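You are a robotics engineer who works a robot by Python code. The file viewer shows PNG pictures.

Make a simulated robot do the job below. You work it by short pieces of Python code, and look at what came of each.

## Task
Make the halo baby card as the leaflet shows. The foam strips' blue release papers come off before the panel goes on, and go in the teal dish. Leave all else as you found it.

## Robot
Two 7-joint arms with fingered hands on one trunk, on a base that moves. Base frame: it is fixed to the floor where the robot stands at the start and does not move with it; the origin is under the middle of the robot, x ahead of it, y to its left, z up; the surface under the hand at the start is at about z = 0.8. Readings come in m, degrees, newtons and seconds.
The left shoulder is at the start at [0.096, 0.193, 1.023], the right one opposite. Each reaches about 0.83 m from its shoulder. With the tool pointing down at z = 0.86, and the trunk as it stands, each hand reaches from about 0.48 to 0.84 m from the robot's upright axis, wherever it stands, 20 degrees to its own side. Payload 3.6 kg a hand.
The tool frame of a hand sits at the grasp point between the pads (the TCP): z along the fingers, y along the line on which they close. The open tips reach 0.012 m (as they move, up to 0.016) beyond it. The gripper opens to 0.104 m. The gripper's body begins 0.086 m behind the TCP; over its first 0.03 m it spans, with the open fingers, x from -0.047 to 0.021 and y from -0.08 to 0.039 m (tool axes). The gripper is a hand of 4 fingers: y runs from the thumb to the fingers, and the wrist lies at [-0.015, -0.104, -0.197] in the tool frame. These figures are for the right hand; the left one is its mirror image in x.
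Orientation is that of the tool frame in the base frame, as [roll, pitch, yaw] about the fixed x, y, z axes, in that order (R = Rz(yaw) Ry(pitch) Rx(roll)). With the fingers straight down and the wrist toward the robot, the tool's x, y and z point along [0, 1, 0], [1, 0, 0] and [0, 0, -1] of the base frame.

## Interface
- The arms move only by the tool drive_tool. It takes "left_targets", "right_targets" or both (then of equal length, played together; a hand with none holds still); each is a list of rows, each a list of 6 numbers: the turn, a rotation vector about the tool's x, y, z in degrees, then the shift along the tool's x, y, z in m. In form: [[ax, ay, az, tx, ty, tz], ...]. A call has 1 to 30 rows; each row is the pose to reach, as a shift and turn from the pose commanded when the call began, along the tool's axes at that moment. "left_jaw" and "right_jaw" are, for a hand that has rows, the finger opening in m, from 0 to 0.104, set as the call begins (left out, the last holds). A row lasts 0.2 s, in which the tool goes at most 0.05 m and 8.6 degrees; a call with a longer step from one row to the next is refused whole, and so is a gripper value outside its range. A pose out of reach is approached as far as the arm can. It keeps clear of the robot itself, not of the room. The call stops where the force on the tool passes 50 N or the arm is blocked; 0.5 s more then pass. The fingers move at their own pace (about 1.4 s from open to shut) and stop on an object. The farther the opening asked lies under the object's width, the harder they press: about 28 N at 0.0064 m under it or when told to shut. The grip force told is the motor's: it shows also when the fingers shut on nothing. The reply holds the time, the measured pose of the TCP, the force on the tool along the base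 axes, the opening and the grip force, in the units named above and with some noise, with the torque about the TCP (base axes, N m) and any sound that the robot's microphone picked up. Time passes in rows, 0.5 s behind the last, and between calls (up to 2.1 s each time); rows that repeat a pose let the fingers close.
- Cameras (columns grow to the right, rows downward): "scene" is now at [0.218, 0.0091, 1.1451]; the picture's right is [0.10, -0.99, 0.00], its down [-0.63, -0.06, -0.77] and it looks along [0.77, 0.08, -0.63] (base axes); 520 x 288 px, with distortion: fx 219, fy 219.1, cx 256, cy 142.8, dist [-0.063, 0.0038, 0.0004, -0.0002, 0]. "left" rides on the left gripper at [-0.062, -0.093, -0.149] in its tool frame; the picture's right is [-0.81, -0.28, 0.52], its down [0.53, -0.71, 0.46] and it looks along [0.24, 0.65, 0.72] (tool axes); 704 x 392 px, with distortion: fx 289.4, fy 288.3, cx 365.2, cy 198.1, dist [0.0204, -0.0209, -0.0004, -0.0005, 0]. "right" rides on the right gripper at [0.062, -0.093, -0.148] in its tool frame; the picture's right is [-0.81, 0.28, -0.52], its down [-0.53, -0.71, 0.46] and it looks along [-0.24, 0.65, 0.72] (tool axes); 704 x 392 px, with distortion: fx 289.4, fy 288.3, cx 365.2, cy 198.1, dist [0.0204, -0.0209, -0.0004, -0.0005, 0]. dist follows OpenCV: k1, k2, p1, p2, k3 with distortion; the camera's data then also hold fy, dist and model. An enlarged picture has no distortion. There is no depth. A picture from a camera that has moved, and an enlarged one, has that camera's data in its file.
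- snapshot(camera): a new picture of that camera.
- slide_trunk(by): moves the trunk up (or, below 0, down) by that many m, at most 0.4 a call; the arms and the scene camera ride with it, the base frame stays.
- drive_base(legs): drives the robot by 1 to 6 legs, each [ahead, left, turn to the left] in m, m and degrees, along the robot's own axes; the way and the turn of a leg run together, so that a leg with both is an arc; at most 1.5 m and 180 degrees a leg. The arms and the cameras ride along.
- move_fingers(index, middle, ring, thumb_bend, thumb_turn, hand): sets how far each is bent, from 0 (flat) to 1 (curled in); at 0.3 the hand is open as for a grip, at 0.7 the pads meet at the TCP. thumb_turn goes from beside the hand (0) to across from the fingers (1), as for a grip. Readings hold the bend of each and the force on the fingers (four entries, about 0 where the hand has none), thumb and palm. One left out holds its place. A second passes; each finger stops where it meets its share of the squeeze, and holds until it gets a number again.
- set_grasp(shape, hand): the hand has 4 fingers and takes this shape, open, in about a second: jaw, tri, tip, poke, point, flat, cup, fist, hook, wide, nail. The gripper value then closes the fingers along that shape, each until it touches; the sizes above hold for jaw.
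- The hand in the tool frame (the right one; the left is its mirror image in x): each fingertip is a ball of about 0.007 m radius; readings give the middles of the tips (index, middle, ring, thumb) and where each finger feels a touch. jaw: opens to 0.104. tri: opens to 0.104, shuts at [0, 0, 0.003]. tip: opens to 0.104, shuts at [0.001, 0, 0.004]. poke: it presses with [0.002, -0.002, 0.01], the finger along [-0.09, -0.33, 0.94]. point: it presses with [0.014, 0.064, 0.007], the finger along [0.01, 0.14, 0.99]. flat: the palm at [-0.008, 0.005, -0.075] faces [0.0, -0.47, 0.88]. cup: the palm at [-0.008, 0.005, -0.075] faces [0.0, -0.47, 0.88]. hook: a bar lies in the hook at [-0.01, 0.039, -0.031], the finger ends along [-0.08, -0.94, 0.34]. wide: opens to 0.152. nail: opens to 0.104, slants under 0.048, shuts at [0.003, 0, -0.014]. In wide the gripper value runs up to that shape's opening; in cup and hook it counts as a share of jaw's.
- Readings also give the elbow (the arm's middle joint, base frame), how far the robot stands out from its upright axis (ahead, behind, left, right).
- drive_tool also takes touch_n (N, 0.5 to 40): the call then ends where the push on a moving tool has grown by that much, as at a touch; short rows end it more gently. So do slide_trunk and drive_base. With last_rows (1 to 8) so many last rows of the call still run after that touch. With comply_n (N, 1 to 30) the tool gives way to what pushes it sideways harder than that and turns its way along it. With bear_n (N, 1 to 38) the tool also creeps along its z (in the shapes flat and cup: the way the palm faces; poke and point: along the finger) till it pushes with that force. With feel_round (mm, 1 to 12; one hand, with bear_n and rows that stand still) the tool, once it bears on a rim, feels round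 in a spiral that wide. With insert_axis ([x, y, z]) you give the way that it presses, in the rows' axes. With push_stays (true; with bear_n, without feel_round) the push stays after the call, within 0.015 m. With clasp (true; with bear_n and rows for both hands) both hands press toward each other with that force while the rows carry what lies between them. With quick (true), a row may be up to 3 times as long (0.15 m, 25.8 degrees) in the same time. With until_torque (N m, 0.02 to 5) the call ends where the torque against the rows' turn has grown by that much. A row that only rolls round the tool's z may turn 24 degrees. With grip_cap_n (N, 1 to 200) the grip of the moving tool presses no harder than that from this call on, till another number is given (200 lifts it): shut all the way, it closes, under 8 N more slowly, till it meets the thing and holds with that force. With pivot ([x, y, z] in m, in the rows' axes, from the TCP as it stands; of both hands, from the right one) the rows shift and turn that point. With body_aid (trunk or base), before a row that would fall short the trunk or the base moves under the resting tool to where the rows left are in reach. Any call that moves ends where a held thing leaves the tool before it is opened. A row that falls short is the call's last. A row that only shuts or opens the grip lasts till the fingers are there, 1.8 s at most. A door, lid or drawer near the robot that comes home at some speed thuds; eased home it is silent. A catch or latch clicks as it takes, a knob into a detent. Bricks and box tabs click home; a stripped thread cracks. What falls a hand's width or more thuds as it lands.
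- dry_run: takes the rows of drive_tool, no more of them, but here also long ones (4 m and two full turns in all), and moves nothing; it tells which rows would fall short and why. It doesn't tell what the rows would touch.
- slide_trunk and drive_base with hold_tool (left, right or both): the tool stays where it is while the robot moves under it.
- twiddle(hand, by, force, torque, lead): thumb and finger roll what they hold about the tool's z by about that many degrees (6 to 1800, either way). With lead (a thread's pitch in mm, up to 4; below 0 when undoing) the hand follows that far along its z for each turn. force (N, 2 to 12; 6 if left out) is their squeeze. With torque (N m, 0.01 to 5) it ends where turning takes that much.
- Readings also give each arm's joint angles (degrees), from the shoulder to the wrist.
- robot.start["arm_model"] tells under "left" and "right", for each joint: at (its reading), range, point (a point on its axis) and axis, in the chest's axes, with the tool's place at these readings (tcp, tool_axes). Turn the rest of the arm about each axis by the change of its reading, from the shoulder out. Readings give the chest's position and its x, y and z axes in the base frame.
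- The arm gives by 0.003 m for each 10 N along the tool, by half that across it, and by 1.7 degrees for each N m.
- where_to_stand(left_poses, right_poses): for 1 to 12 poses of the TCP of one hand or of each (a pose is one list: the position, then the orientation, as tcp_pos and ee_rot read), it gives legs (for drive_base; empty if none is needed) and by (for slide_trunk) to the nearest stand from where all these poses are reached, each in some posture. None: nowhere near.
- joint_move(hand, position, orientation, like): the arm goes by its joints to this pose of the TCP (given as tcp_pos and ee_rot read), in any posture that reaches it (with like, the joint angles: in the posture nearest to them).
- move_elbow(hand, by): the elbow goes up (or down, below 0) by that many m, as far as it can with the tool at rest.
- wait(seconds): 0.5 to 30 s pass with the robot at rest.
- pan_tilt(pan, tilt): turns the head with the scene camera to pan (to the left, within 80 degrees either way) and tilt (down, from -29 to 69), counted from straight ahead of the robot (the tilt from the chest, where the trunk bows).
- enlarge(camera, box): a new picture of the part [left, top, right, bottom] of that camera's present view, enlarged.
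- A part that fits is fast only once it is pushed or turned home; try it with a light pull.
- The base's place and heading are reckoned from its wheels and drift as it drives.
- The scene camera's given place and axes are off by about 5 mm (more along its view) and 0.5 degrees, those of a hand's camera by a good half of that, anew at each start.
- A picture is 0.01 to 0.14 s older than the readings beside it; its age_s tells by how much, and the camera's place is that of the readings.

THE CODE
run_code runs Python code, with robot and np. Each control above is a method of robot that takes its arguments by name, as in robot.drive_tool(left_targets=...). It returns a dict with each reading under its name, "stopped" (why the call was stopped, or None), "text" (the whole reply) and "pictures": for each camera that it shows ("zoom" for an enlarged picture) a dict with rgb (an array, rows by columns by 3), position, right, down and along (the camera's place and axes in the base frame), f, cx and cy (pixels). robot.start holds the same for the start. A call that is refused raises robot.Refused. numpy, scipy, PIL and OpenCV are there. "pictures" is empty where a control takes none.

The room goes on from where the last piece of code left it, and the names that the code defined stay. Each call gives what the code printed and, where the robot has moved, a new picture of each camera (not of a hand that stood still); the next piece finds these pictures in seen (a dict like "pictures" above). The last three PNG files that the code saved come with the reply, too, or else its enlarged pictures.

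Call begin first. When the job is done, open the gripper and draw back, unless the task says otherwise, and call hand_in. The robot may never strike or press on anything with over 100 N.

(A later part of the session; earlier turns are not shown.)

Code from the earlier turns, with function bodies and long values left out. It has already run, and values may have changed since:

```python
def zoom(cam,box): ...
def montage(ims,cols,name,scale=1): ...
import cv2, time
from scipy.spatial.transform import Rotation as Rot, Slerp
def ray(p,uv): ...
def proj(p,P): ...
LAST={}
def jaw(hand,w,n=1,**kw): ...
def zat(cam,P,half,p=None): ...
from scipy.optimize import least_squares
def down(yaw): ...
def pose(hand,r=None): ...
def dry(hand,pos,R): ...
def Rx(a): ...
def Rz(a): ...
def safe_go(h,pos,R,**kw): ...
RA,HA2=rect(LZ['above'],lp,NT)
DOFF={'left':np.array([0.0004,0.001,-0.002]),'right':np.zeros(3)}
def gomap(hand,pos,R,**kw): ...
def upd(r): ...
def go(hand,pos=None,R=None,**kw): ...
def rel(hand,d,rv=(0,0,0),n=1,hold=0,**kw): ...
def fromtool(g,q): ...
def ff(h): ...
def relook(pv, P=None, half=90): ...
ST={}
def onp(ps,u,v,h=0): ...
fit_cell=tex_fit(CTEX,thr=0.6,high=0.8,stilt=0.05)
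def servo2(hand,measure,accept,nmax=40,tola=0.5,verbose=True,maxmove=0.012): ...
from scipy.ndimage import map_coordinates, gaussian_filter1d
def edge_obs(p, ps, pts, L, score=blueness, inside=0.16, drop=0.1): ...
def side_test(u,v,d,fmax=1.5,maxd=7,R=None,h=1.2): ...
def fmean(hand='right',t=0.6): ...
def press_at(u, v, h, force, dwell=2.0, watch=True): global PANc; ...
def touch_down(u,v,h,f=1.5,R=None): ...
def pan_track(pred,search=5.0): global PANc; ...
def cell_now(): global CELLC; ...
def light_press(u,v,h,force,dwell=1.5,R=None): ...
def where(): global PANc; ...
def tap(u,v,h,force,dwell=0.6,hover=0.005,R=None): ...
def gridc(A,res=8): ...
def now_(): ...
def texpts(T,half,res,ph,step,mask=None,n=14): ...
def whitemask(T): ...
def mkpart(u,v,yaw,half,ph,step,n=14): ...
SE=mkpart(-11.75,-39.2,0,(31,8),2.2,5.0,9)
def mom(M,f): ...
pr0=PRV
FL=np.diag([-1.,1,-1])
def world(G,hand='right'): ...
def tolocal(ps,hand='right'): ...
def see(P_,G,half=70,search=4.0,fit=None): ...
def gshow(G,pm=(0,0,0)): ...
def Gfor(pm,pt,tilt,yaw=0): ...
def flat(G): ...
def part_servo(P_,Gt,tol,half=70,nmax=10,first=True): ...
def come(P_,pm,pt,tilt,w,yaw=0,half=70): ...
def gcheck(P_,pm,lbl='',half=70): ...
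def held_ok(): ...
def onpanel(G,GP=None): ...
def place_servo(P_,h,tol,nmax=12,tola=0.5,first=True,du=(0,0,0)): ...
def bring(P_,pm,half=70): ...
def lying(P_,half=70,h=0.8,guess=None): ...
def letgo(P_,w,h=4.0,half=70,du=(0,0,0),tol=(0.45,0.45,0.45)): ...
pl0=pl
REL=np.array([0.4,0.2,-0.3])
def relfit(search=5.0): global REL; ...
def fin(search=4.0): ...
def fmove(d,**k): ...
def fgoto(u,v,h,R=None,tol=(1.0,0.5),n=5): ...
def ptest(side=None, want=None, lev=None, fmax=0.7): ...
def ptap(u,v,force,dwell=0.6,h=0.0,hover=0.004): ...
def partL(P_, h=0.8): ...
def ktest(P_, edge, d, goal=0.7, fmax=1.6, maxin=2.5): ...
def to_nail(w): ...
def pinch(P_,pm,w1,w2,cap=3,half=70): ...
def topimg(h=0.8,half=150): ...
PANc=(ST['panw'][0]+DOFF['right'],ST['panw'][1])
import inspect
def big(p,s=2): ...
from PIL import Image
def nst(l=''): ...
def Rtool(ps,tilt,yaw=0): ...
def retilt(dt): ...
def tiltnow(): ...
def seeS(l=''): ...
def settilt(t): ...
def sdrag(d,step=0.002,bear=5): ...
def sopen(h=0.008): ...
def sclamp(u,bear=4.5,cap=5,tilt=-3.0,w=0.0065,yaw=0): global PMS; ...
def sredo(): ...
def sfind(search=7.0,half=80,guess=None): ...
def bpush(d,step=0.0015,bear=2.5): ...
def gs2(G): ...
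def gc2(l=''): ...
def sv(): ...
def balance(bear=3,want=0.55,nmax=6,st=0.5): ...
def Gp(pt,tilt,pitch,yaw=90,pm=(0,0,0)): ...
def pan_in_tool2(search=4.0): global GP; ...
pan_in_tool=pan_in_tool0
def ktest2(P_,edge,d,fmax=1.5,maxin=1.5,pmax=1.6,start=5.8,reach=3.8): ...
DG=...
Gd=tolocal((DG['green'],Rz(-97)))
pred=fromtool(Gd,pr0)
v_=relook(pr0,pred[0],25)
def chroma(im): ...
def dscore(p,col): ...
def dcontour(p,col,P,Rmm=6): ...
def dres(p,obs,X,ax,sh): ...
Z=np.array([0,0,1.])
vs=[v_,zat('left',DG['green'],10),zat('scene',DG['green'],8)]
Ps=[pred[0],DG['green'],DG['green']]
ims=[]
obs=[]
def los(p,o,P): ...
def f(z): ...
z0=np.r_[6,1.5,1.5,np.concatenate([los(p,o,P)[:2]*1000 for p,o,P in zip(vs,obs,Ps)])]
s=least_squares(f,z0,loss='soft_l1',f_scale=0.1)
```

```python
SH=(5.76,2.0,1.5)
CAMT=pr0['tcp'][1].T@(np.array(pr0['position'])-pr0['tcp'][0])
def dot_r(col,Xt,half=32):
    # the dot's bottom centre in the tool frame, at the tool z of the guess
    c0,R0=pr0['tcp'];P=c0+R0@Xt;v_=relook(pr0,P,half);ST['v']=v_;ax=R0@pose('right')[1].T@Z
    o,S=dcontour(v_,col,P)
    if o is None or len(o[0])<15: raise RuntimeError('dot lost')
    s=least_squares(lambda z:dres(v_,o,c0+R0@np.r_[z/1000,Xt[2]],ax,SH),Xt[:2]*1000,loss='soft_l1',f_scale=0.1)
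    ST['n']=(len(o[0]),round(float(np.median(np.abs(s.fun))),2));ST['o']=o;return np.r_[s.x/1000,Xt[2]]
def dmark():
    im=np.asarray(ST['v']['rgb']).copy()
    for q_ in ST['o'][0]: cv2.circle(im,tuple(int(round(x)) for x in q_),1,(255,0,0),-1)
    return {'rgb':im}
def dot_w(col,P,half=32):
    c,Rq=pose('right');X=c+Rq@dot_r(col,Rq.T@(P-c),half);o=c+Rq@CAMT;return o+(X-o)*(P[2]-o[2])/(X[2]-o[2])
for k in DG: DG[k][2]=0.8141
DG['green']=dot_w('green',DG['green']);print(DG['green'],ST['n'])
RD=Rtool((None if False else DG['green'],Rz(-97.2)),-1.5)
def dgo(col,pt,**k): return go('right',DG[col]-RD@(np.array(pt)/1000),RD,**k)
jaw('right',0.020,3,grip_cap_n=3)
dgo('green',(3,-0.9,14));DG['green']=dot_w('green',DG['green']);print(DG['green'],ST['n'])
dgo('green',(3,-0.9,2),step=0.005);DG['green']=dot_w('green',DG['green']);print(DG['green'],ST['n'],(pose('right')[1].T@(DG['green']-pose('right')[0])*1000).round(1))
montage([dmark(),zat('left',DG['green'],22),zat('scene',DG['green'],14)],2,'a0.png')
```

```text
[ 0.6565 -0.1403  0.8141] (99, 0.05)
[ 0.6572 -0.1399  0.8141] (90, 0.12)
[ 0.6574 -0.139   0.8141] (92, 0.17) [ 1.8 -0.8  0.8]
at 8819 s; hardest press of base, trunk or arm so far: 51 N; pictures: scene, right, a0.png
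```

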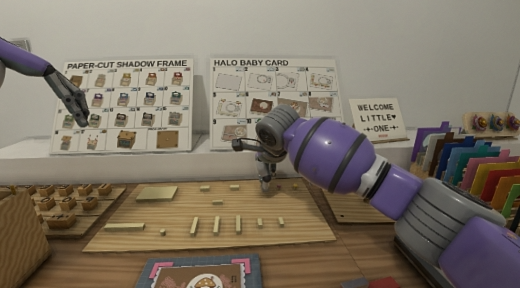

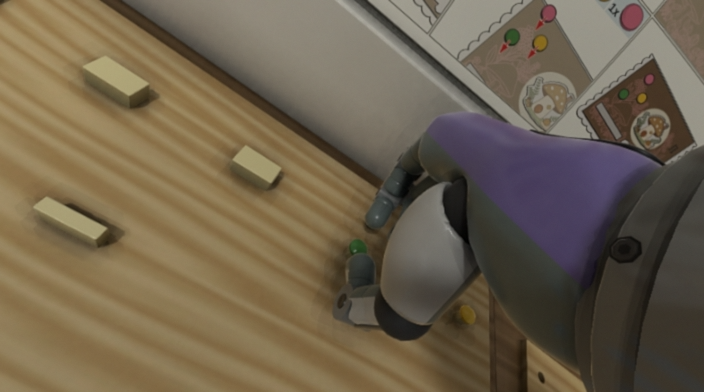

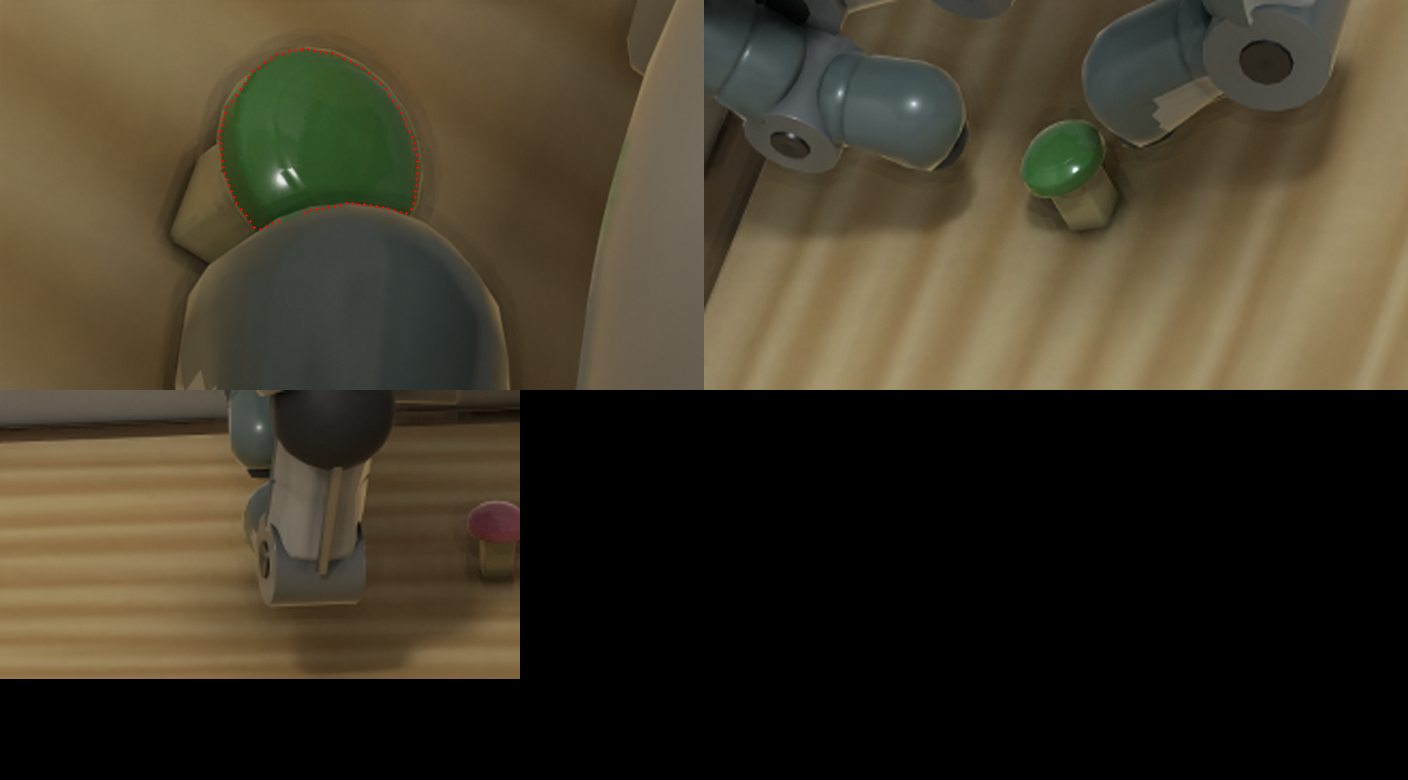

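```python
src=inspect.getsource(dcontour).replace("    ok&=(oc[:,0]-oc[:,2])>0.07\n","    ok&=(oc[:,0]-oc[:,2])>0.07\n    o=c+nn*1.3*px;oc=np.stack([map_coordinates(C[...,i],[o[:,1],o[:,0]],order=1,mode='nearest') for i in range(3)],1);ok&=(oc[:,0]-oc[:,2])>0.09\n")
exec(src)
DG['green']=dot_w('green',DG['green']);print(DG['green'],ST['n'],(pose('right')[1].T@(DG['green']-pose('right')[0])*1000).round(1));ims=[dmark()]
dgo('green',(3,-0.9,-6),step=0.003,touch_n=1.5);nst()
DG['green']=dot_w('green',DG['green']);print(DG['green'],ST['n'],(pose('right')[1].T@(DG['green']-pose('right')[0])*1000).round(1));ims+=[dmark()]
dgo('green',(3,-0.9,-12),step=0.003,touch_n=1.5);nst()
upd(robot.drive_tool(right_targets=[[0]*6]*12,bear_n=1.5));nst('bear')
X=dot_r('green',np.array([0.003,-0.001,-0.0146]));print(X*1000,ST['n']);vl=zat('left',DG['green'],22)
montage(ims+[dmark(),vl],2,'a0.png')
```

```text
[ 0.6572 -0.1389  0.8141] (70, 0.1) [ 1.8 -1.1  0.8]
 z 808.8 w 0.0208 [0.  0.2] F [0.4, 0.8, 0.5] touch None tips [[3.5, 17.5, -13.9], [3.1, -18.5, -15.4]] 
[ 0.6579 -0.1393  0.8141] (87, 0.11) [ 2.9  0.  -5.3]
 z 801.7 w 0.0208 [0.1 0. ] F [0.3, -0.8, 0.0] touch None tips [[3.5, 17.5, -13.9], [3.1, -18.5, -15.4]] 
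bear z 800.1 w 0.0198 [0. 1.] F [-0.24, 0.16, 1.03] touch [None, [2.9, -19.1, -6.9]] tips [[3.2, 16.5, -13.7], [3.1, -18.5, -15.4]] 
[  3.0578  -1.2596 -14.6   ] (92, 0.15)
at 8829 s; hardest press of base, trunk or arm so far: 51 N; pictures: scene, right, a0.png
```

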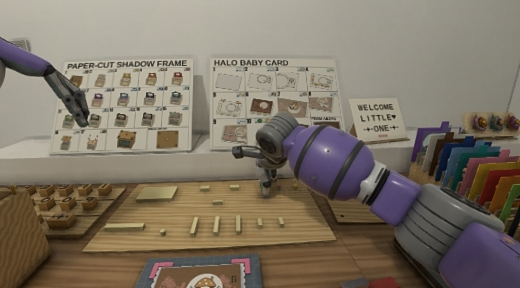

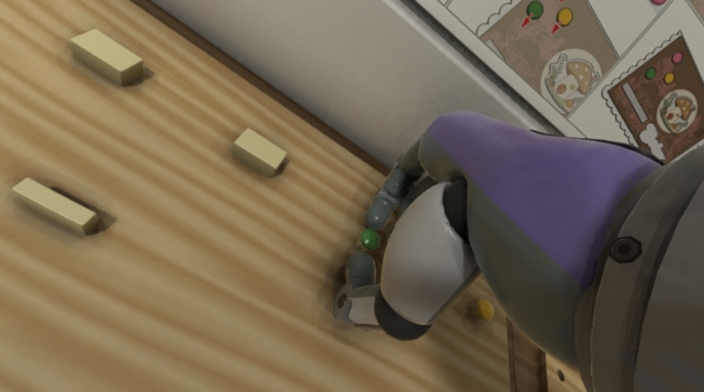

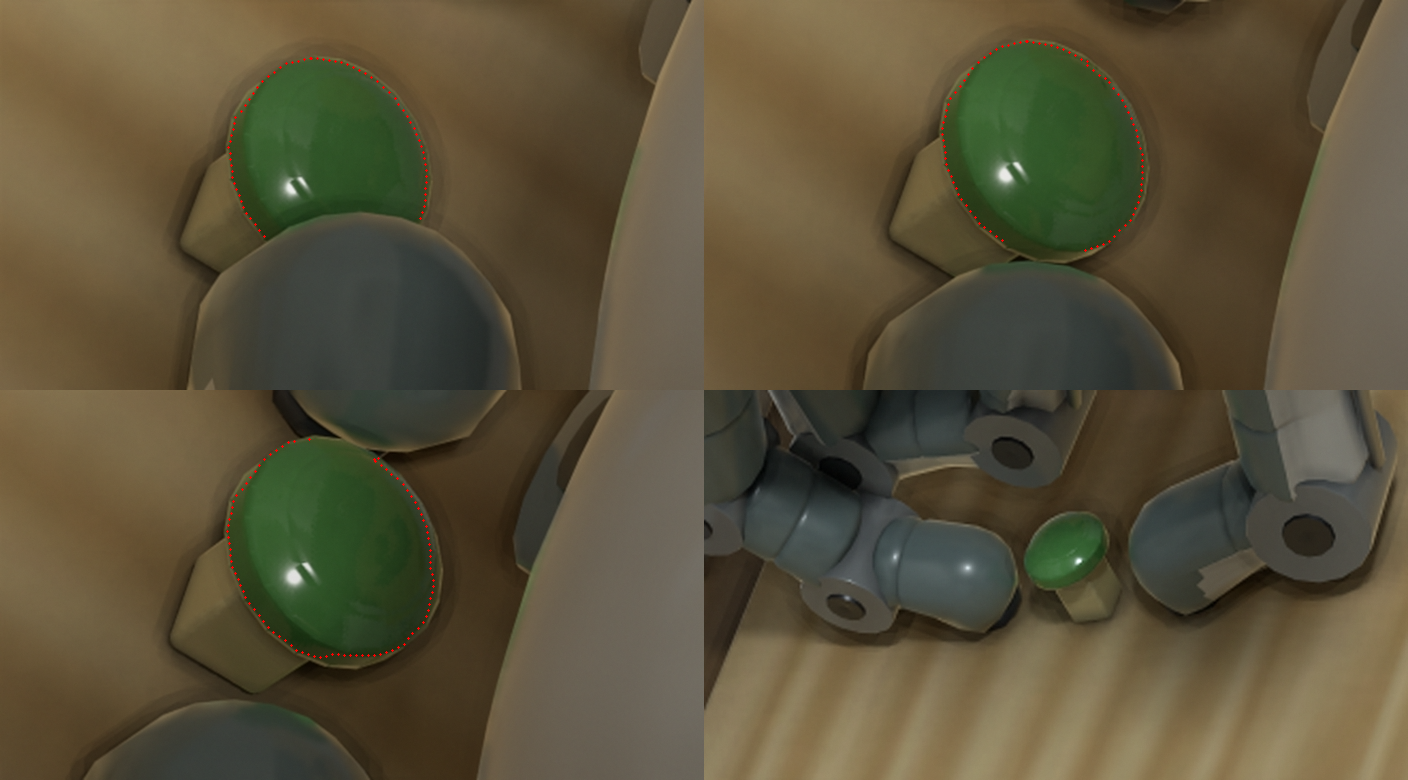

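```python
def dot_l(vl,col,P):
    o,S=dcontour(vl,col,P)
    if o is None or len(o[0])<12: raise RuntimeError('dot lost left')
    s=least_squares(lambda z:dres(vl,o,np.r_[z/1000,P[2]],Z,SH),los(vl,o,P)[:2]*1000,loss='soft_l1',f_scale=0.1);ST['ol']=o
    return np.r_[s.x/1000,P[2]]
XL=dot_l(vl,'green',DG['green']);Rq=pose('right')[1];DISC=[]
for uv,xt in (((604,146),0.012),((142,215),0.011)):
    d=Rq.T@ray(vl,np.array(uv,float))[0];o=X+Rq.T@(np.array(vl['position'])-XL);F=o+d*(xt-o[0])/d[0]
    Tm=np.asarray(vl['rgb'])[uv[1]-36:uv[1]+37,uv[0]-36:uv[0]+37].astype('f4');DISC.append((F,Tm,vl['f']/np.linalg.norm(XL-vl['position'])));print(F*1000)
def dsolve(col,Xg):
    Xr=dot_r(col,Xg);d=(Xr-CAMT)/(Xr-CAMT)[2];c,Rq=pose('right')
    vl=zat('left',DG[col],24);ST['vl2']=vl;XL=dot_l(vl,col,DG[col]);I=np.asarray(vl['rgb']).astype('f4');out=[]
    for F,Tm,sc in DISC:
        s=vl['f']/np.linalg.norm(XL-vl['position'])/sc;T2=cv2.resize(Tm,None,fx=s,fy=s,interpolation=cv2.INTER_AREA);h=(T2.shape[0]-1)/2
        uv=proj(vl,XL+Rq@(F-Xr));m=int(h+28);x0,y0=max(0,int(uv[0])-m),max(0,int(uv[1])-m)
        r=cv2.matchTemplate(I[y0:int(uv[1])+m,x0:int(uv[0])+m],T2,cv2.TM_CCOEFF_NORMED);_,mx,_,lo=cv2.minMaxLoc(r)
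        if mx<0.8: continue
        q_=np.array([x0+lo[0]+h,y0+lo[1]+h]);a=proj(vl,XL+Rq@(F-Xr-d*0.001))-uv;lam=(q_-uv)@a/(a@a)
        out.append((lam,np.linalg.norm(q_-uv-a*lam)/np.linalg.norm(a),mx))
    if not out: raise RuntimeError('discs lost')
    out=np.array(out);ST['ds']=out.round(2).tolist();return Xr+d*out[:,0].mean()/1000
print(dsolve('green',X)*1000,ST['ds'])
def dservo(col,pt,tol=(0.7,0.7,0.45),nmax=10):
    pt=np.array(pt)/1000;c,Rq=pose('right');ST['X']=Rq.T@(DG[col]-c)
    def m():
        c,Rq=pose('right');X=dsolve(col,Rq.T@(DG[col]-c));ST['X']=X
        return Rq@(pt-X),np.degrees(Rot.from_matrix(Rq@RD.T).as_rotvec()),None
    ok=servo2('right',m,lambda e,a,k:(np.abs(e)<np.array(tol)*(1+0.05*k)).all() and np.linalg.norm(a[:2])<0.9,tola=0.8,nmax=nmax);print((ST['X']*1000).round(2),ST['ds'],ST['n']);return ok
rel('right',[0,0,0.008],n=4)
dservo('green',(3,-0.9,-5.8));nst()
montage([dmark(),ST['vl2']],2,'a0.png')
```

```text
[ 12.     -43.8783 -22.2728]
[ 11.      30.8922 -17.9316]
[  3.0781  -1.32   -14.7733] [[-0.43, 0.64, 0.99], [0.08, 0.21, 0.99]]
   0 [-0.09  0.59 -1.83] [ 0.1  -0.01 -0.2 ] [0.1 0. ] 0.0
   1 [-0.17  0.3   0.78] [ 0.1  -0.01 -0.2 ] [0. 0.] 0.3
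   2 [ 0.74 -0.81  0.79] [ 0.1  -0.01 -0.2 ] [0. 0.] -0.2
   3 [0.81 0.3  0.71] [ 0.1  -0.01 -0.2 ] [0. 0.] -0.3
   4 [-0.36 -0.85 -0.02] [ 0.1  -0.01 -0.2 ] [0. 0.] -0.2
   5 [-0.31 -0.77 -0.07] [ 0.1  -0.01 -0.2 ] [0. 0.] 0.5
servo ok after 5 [-0.31 -0.77 -0.07] [ 0.1  -0.01 -0.2 ]
[ 2.69 -0.12 -5.85] [[-0.55, 0.64, 0.98], [-0.36, 0.13, 0.93]] (71, 0.11)
 z 808.7 w 0.0201 [0. 0.] F [-0.7, -0.1, 0.5] touch None tips [[3.2, 16.5, -13.7], [3.1, -18.5, -15.4]]
at 8847 s; hardest press of base, trunk or arm so far: 51 N; pictures: scene, right, a0.png
```

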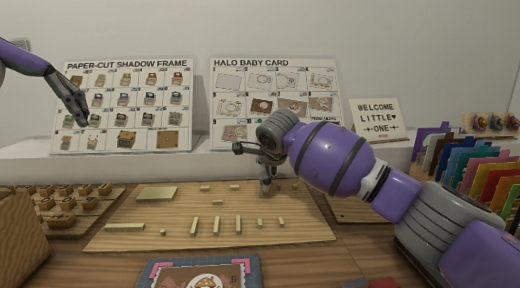

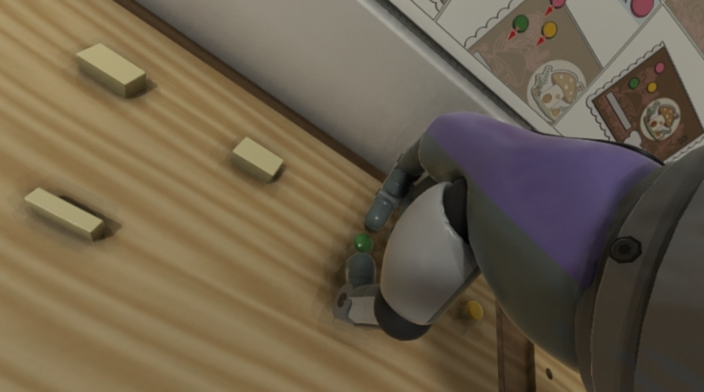

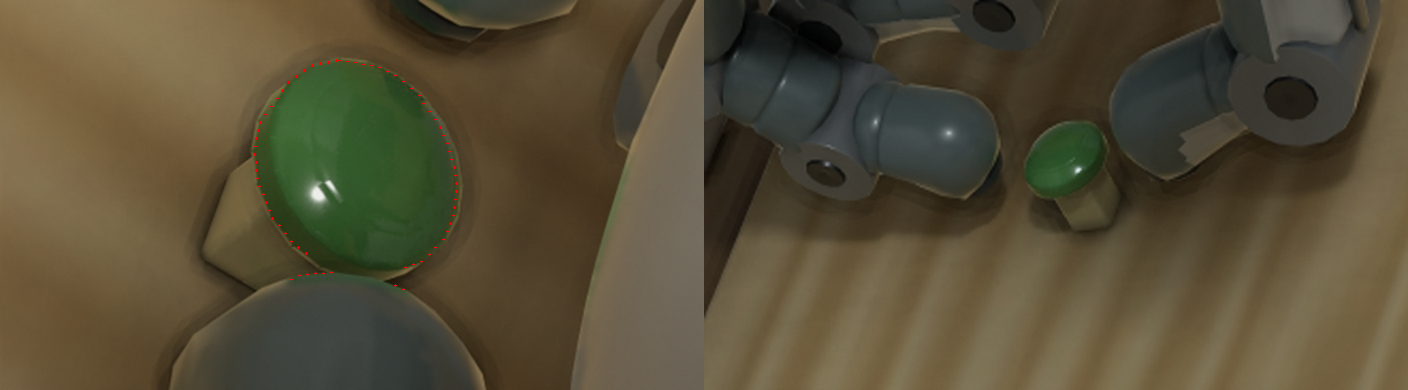

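```python
def dshots(col,P=None):
    c,Rq=pose('right');P=c+Rq@ST['X'] if P is None else P
    return [relook(pr0,pr0['tcp'][0]+pr0['tcp'][1]@ST['X'],36),zat('left',P,16)]
jaw('right',0.015,4,grip_cap_n=3);nst('near');ims=dshots('green')
jaw('right',0.0,8,grip_cap_n=3);nst('shut');ims+=dshots('green')
montage(ims,2,'a0.png')
```

```text
near z 808.7 w 0.0143 [0.1 0. ] F [-0.24, 0.03, 0.11] touch None tips [[3.0, 15.0, -12.7], [2.7, -15.2, -14.0]] 
shut z 808.1 w 0.0071 [2.5 0.9] F [0.62, -0.42, 0.7] touch [[3.9, 4.9, -8.1], [3.1, -7.1, -9.5]] tips [[2.9, 10.4, -12.9], [3.1, -11.6, -15.7]] stopped in row 3 (right hand): the held thing left the tool; the commanded pose is now the measured one
at 8855 s; hardest press of base, trunk or arm so far: 51 N; pictures: scene, right, a0.png
```

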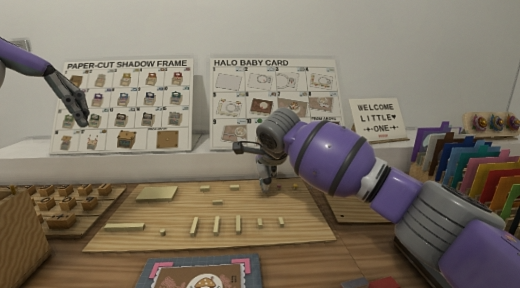

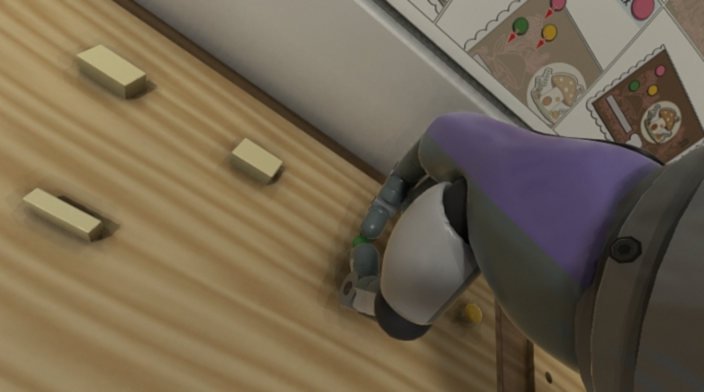

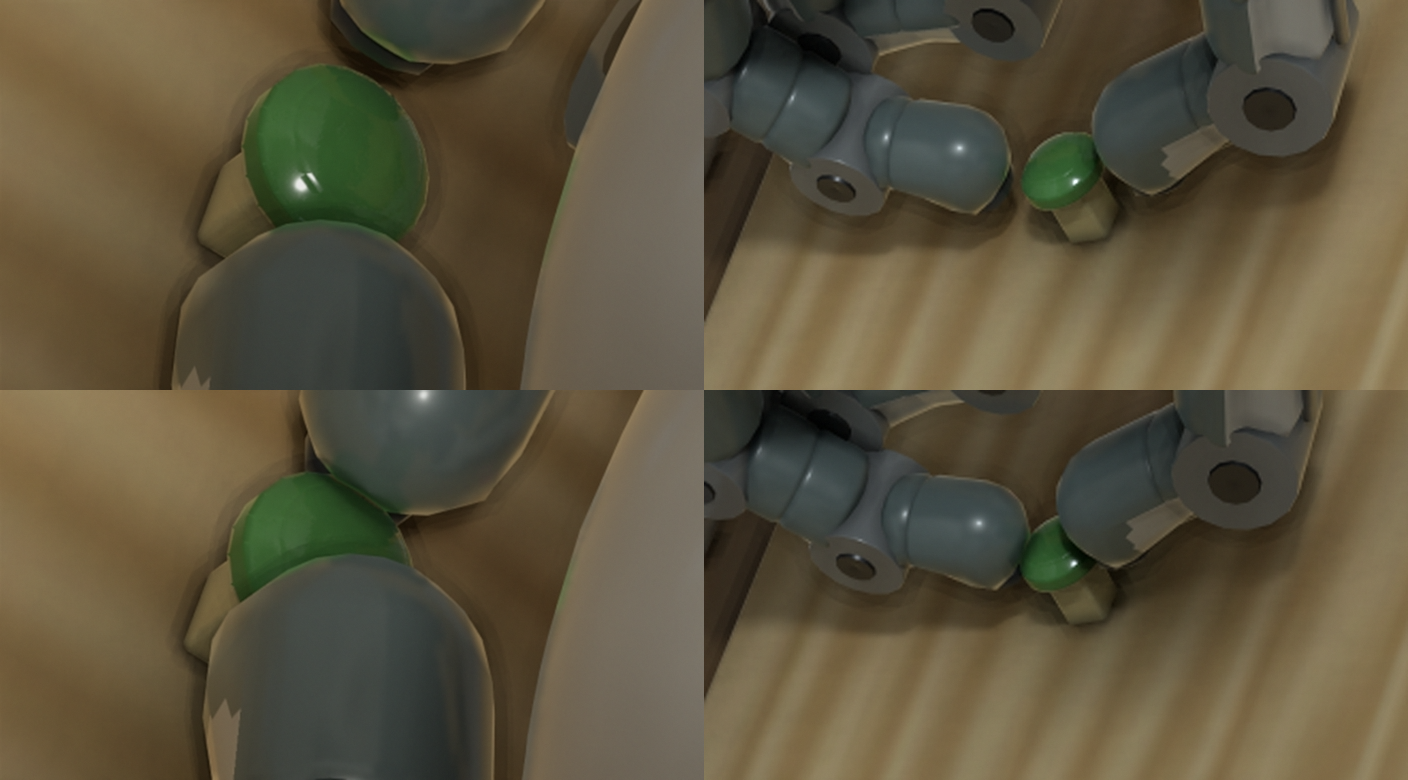

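```python
jaw('right',0.004,4,grip_cap_n=3);nst('hold');ims=dshots('green')
for k in range(3):
    if ff('right')[[0,4]].min()<0.4: break
    rel('right',[0,0,0.0012],n=2,hold=1);nst('up')
upd(robot.wait(seconds=2));nst('wait')
montage(ims+dshots('green'),2,'a0.png')
```

```text
hold z 808.1 w 0.0071 [2.5 0.6] F [1.7, -0.17, 0.37] touch [[3.6, 5.0, -8.2], [4.0, -7.7, -8.5]] tips [[2.9, 10.4, -12.9], [3.1, -11.6, -15.7]] 
up z 808.7 w 0.0059 [2.2 2.1] F [1.1, 0.0, -0.3] touch [[4.3, 3.8, -7.5], [4.0, -8.0, -8.6]] tips [[2.9, 8.7, -13.2], [3.1, -13.0, -14.4]] 
up z 810.6 w 0.0056 [2.1 2.1] F [0.0, 0.0, -0.1] touch [[4.0, 3.7, -6.0], [3.6, -8.8, -7.8]] tips [[2.9, 8.7, -13.2], [3.1, -13.0, -14.4]] 
up z 812.3 w 0.0056 [2.2 2.1] F [-0.9, 0.0, 0.9] touch [[4.1, 3.5, -6.3], [3.6, -7.9, -7.9]] tips [[2.9, 8.7, -13.2], [3.1, -13.0, -14.4]] 
wait z 812.1 w 0.0056 [2.1 2.1] F [-0.07, -0.18, 0.13] touch [[4.7, 4.6, -7.3], [3.8, -8.2, -8.3]] tips [[2.9, 8.7, -13.2], [3.1, -13.0, -14.4]]
at 8866 s; hardest press of base, trunk or arm so far: 51 N; pictures: scene, right, a0.png
```

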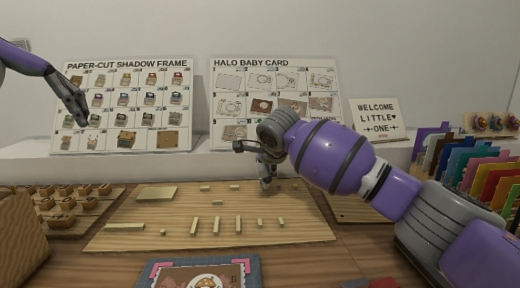

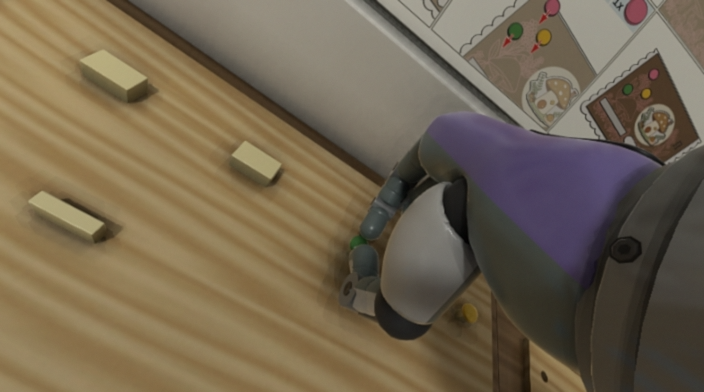

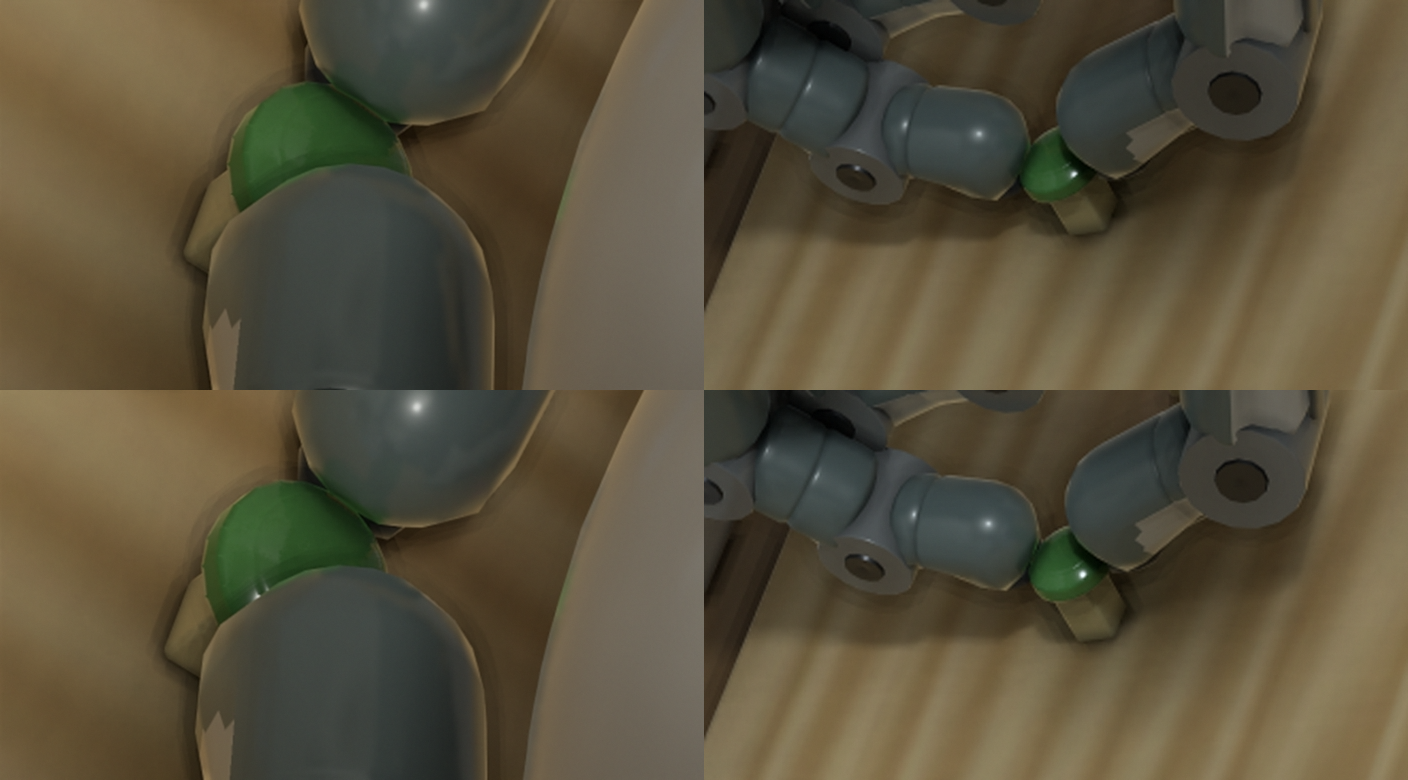

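```python
Xg=np.array([0.0035,-0.002,-0.005])
for k in range(5):
    Xh=dot_r('green',Xg);print((Xh*1000).round(2),ST['n']);nst()
    if k<4: upd(robot.wait(seconds=3))
montage([dmark()]+dshots('green'),2,'a0.png')
```

```text
[ 4.13 -2.56 -5.  ] (53, 0.09)
 z 812.1 w 0.0056 [2.1 2.1] F [-0.07, -0.18, 0.13] touch [[4.7, 4.6, -7.3], [3.8, -8.2, -8.3]] tips [[2.9, 8.7, -13.2], [3.1, -13.0, -14.4]] 
[ 4.14 -2.58 -5.  ] (46, 0.09)
 z 812.1 w 0.0056 [2.1 2.1] F [-0.04, 0.0, 0.1] touch [[4.2, 4.0, -7.1], [3.7, -7.8, -7.9]] tips [[2.9, 8.7, -13.2], [3.1, -13.0, -14.4]] 
[ 4.15 -2.57 -5.  ] (46, 0.08)
 z 812.1 w 0.0056 [2. 2.] F [-0.01, 0.01, 0.06] touch [[3.9, 4.6, -6.6], [3.9, -8.0, -8.0]] tips [[2.9, 8.7, -13.2], [3.1, -13.0, -14.4]] 
[ 4.14 -2.57 -5.  ] (53, 0.09)
 z 812.1 w 0.0056 [2.1 2.1] F [0.14, 0.02, -0.04] touch [[4.0, 3.9, -7.9], [4.7, -8.9, -7.8]] tips [[2.9, 8.7, -13.2], [3.1, -13.0, -14.4]] 
[ 4.14 -2.58 -5.  ] (45, 0.09)
 z 812.1 w 0.0056 [2.2 2.1] F [-0.07, -0.03, 0.03] touch [[3.5, 4.5, -7.4], [3.6, -8.5, -7.6]] tips [[2.9, 8.7, -13.2], [3.1, -13.0, -14.4]]
at 8885 s; hardest press of base, trunk or arm so far: 51 N; pictures: scene, a0.png
```

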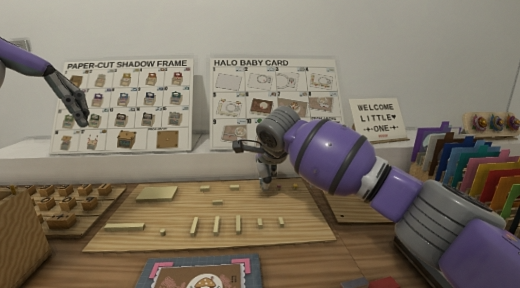

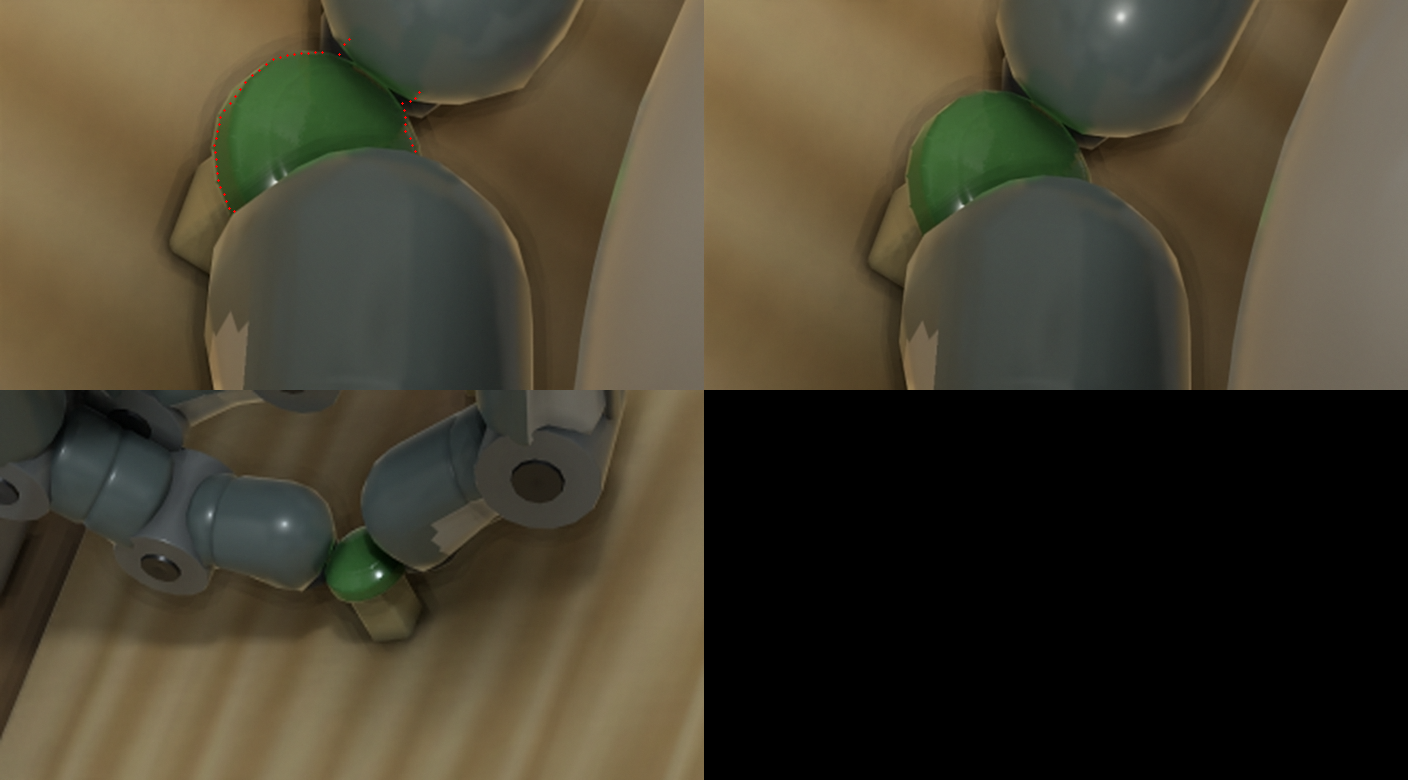

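```python
DT={'green':(-49.3,0.1),'yellow':(-31.2,16.1),'pink':(-45.3,34.2)}
# re-measure the leaflet's dot centres
A=np.asarray(RA).astype('f4')
for col in DT:
    u,v=DT[col];x,y=int((u+80)*8),int((65-v)*8);sub=A[y-70:y+71,x-70:x+71];c0=sub[70,70]/sub[70,70].sum()
    m=(np.linalg.norm(sub/sub.sum(2,keepdims=True)-c0,axis=2)<0.05)&(sub.sum(2)>0.7*sub[70,70].sum())
    n,lab=cv2.connectedComponents(m.astype('u1'));ys,xs=np.nonzero(lab==lab[70,70]);print(col,round((x-70+xs.mean())/8-80,2),round(65-(y-70+ys.mean())/8,2),round(2*np.sqrt(len(xs)/np.pi)/8,2))
def RP_(a,yaw,tilt=-1.5): return a[1]@Rz(yaw)@FL@Rx(tilt)
def dcarry(col,yaw=85):
    ST['Xh']=dot_r(col,ST['Xh']);rel('right',[0,0,0.018],n=5);held_ok()
    u,v=DT[col];R_=RP_(PANc,yaw);tp_=onp(PANc,u,v,14)-R_@ST['Xh']
    d=dry('right',tp_,R_).split('\n')[0]
    if not d.startswith('every'): raise RuntimeError(d)
    gomap('right',tp_,R_,step=0.012,astep=3.5);held_ok();nst();X=dot_r(col,ST['Xh']);print((X*1000).round(2),ST['n']);ST['Xh']=X
    ST['panw']=(PANc[0]-DOFF['right'],PANc[1]);pan_in_tool(7.0);print(don().round(2),ST['np'])
def don(): a=ST['panw'];c,Rq=pose('right');return a[1].T@(c+Rq@ST['Xh']-a[0])*1000
ST['Xh']=Xh;dcarry('green')
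montage([dmark(),ST['vp']],2,'a0.png')
```

```text
green -49.12 0.08 10.92
yellow -31.15 16.09 10.0
pink -45.17 34.09 11.1
right t=8895.5 pos=[0.3945, 0.0729, 0.8229] rot=[178.7, -0.3, 167.2] F=[-0.2, 0.1, 0.3] w=0.006 gf=2.7 ff=[2.6, 0.1, 0.0, 0.0, 2.6, 0.0]
   err [ 0.0026  0.001  -0.0014]
 z 822.9 w 0.006 [2.6 2.6] F [-0.2, 0.1, 0.3] touch [[3.5, 4.6, -7.8], [4.1, -6.7, -7.5]] tips [[2.9, 8.7, -13.2], [2.0, -12.4, -16.7]] 
[ 4.04 -1.58 -5.  ] (28, 0.02)
[-51.29   3.85  12.96] (13, np.float64(0.06))
at 8897 s; hardest press of base, trunk or arm so far: 51 N; pictures: scene, right, a0.png
```

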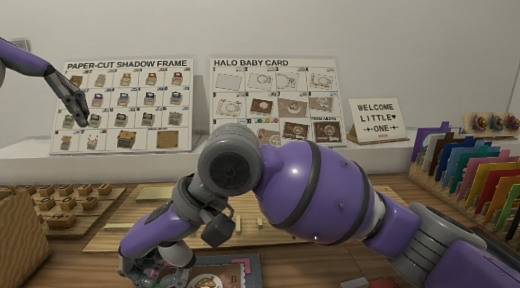

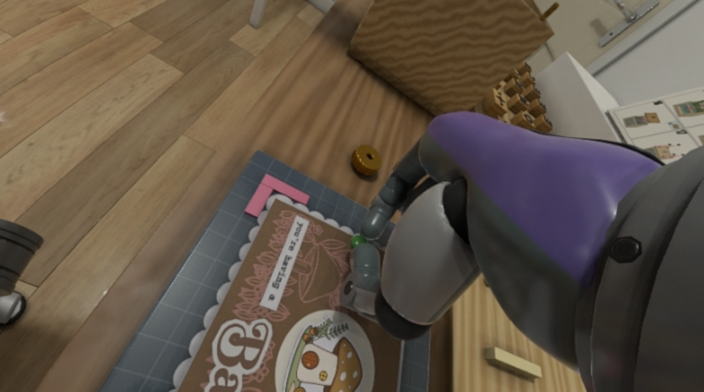

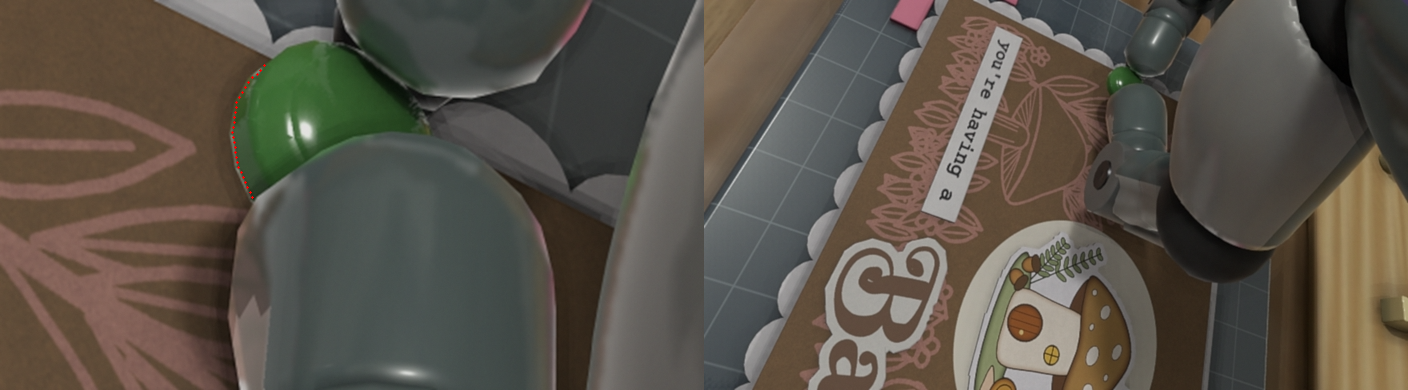

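```python
DT={'green':(-49.2,0.1),'yellow':(-31.2,16.1),'pink':(-45.2,34.1)}
def dplace(col,h,tol,nmax=8,du=(0,0),upd_dot=True):
    u,v=np.array(DT[col])+du
    def m():
        pan_in_tool();held_ok()
        if upd_dot:
            try: ST['Xh']=dot_r(col,ST['Xh'])
            except RuntimeError as e: print(e)
        return ST['panw'][1]@(don()-[u,v,h])/1000,np.zeros(3),None
    return servo2('right',m,lambda e,a,k:(np.abs(e)<np.array(tol)*(1+0.05*k)).all(),nmax=nmax,maxmove=0.02)
def dtouch(col,n=10):
    for k in range(n):
        f0=fmean('right',0.7);pan_in_tool(2);print(k,don().round(2),f0.round(2),ff('right')[[0,4]])
        if f0[2]>0.5: return don()
        rel('right',[0,0,-0.0005],n=1,hold=1)
dplace('green',6,(1,1,1.2),4);dplace('green',2.5,(0.6,0.6,0.8),6);print(ST['Xh']*1000,ST['n'],ST['np'])
t=dtouch('green');print((dot_r('green',ST['Xh'])*1000).round(2),ST['n'])
montage([dmark(),ST['vp']],2,'a0.png')
```

```text
0 [-1.96  3.77  7.11] [0. 0. 0.] [2.6 2.6] 0.3
   1 [ 0.23 -1.16  2.96] [0. 0. 0.] [2.7 2.6] 0.6
   2 [ 0.14 -1.32  2.08] [0. 0. 0.] [2.1 2.1] -0.2
   3 [ 0.13 -1.18  0.06] [0. 0. 0.] [2.  2.1] -0.1
servo gave up
   0 [ 0.11 -1.21  3.55] [0. 0. 0.] [2.  2.1] -0.1
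   1 [ 0.39 -0.03  1.24] [0. 0. 0.] [2.1 2. ] 0.4
   2 [0.41 0.05 0.24] [0. 0. 0.] [2.7 2.6] 0.1
servo ok after 2 [0.41 0.05 0.24] [0. 0. 0.]
[ 4.1301 -2.045  -5.    ] (44, 0.09) (12, np.float64(0.02))
0 [-48.75   0.2    2.76] [0.13 0.07 0.36] [2.7 2.7]
1 [-49.74   0.3    2.83] [-0.14  0.18  0.18] [2.7 2.7]
2 [-49.7    0.36   1.84] [-0.13 -0.13  0.26] [2.7 2.8]
3 [-48.67   0.24   1.86] [-0.04  0.06  0.05] [2.7 2.8]
4 [-48.81   0.27   1.09] [0.07 0.04 0.93] [3.1 2.8]
[ 4.32 -2.12 -5.  ] (46, 0.08)
at 8924 s; hardest press of base, trunk or arm so far: 51 N; pictures: scene, right, a0.png
```

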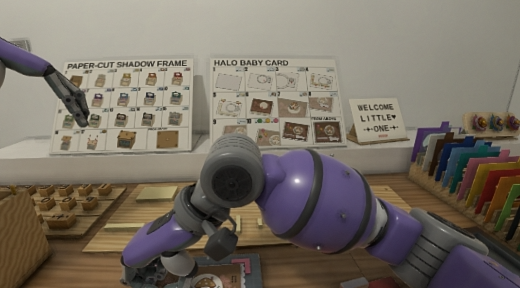

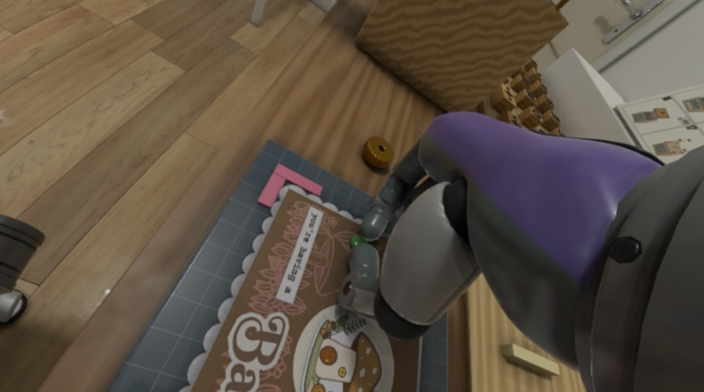

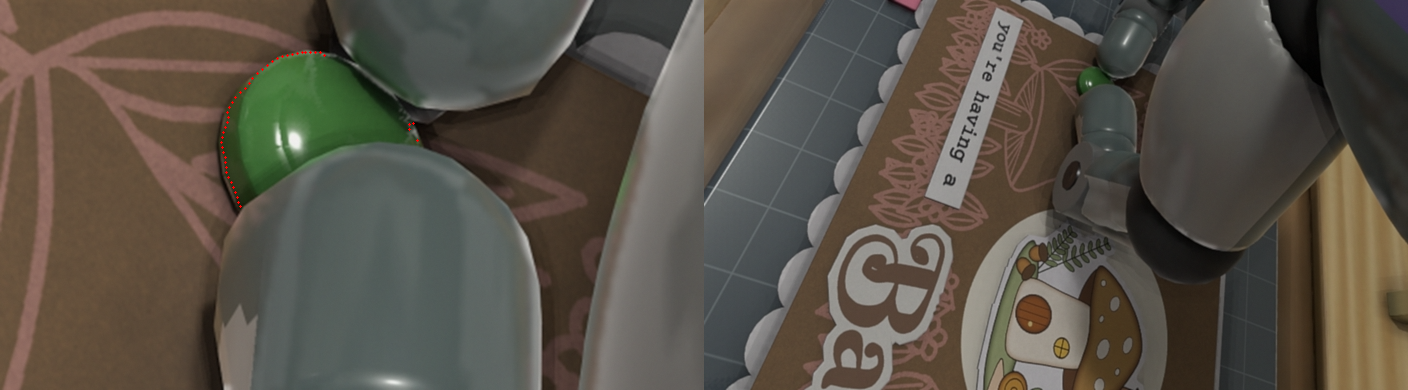

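```python
DAT={}
def dlying(col,guess=None):
    pan_in_tool();a=ST['panw'];c,Rq=pose('right');u,v=guess or DT[col]
    X=c+Rq@dot_r(col,Rq.T@(onp(a,u,v,0)-c));r=(a[1].T@(X-a[0])*1000)[:2];DAT[col]=r;print(col,'lies at',r.round(2),'off',(r-DT[col]).round(2),ST['n']);return r
def dotL(col):
    relfit();a=ST['panL'];P=onp(a,*DAT.get(col,DT[col]),0);v_=relook(pl0,P,22);ST['vd']=v_
    X=dot_l(v_,col,P);return (a[1].T@(X-a[0])*1000)[:2]
def dlet(col):
    jaw('right',0.0135,5,grip_cap_n=3);nst('open');rel('right',[0,0,0.004],n=3);jaw('right',0.020,2);rel('right',[0,0,0.008],n=3)
    rel('right',ST['panw'][1]@np.array([0.004,0.012,0.006]),n=3);dlying(col);ims=[dmark()]
    rel('right',ST['panw'][1]@np.array([0.05,0.0,0.02]),n=5);r=dotL(col);print('left camera',r.round(2),(r-DT[col]).round(2),REL.round(2))
    montage(ims+[ST['vd']],2,'a0.png')
dlet('green');now_()
```

```text
open z 811.8 w 0.0124 [0.3 0. ] F [-0.17, 0.16, 0.29] touch [[7.3, 9.1, -6.1], None] tips [[2.6, 12.7, -13.6], [3.4, -14.3, -16.2]] 
green lies at [-49.41   0.42] off [-0.21  0.32] (100, 0.14)
left camera [-49.25   0.09] [-0.05 -0.01] [ 0.89 -0.96  0.34]
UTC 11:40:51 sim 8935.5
at 8937 s; hardest press of base, trunk or arm so far: 51 N; pictures: scene, right, a0.png
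```

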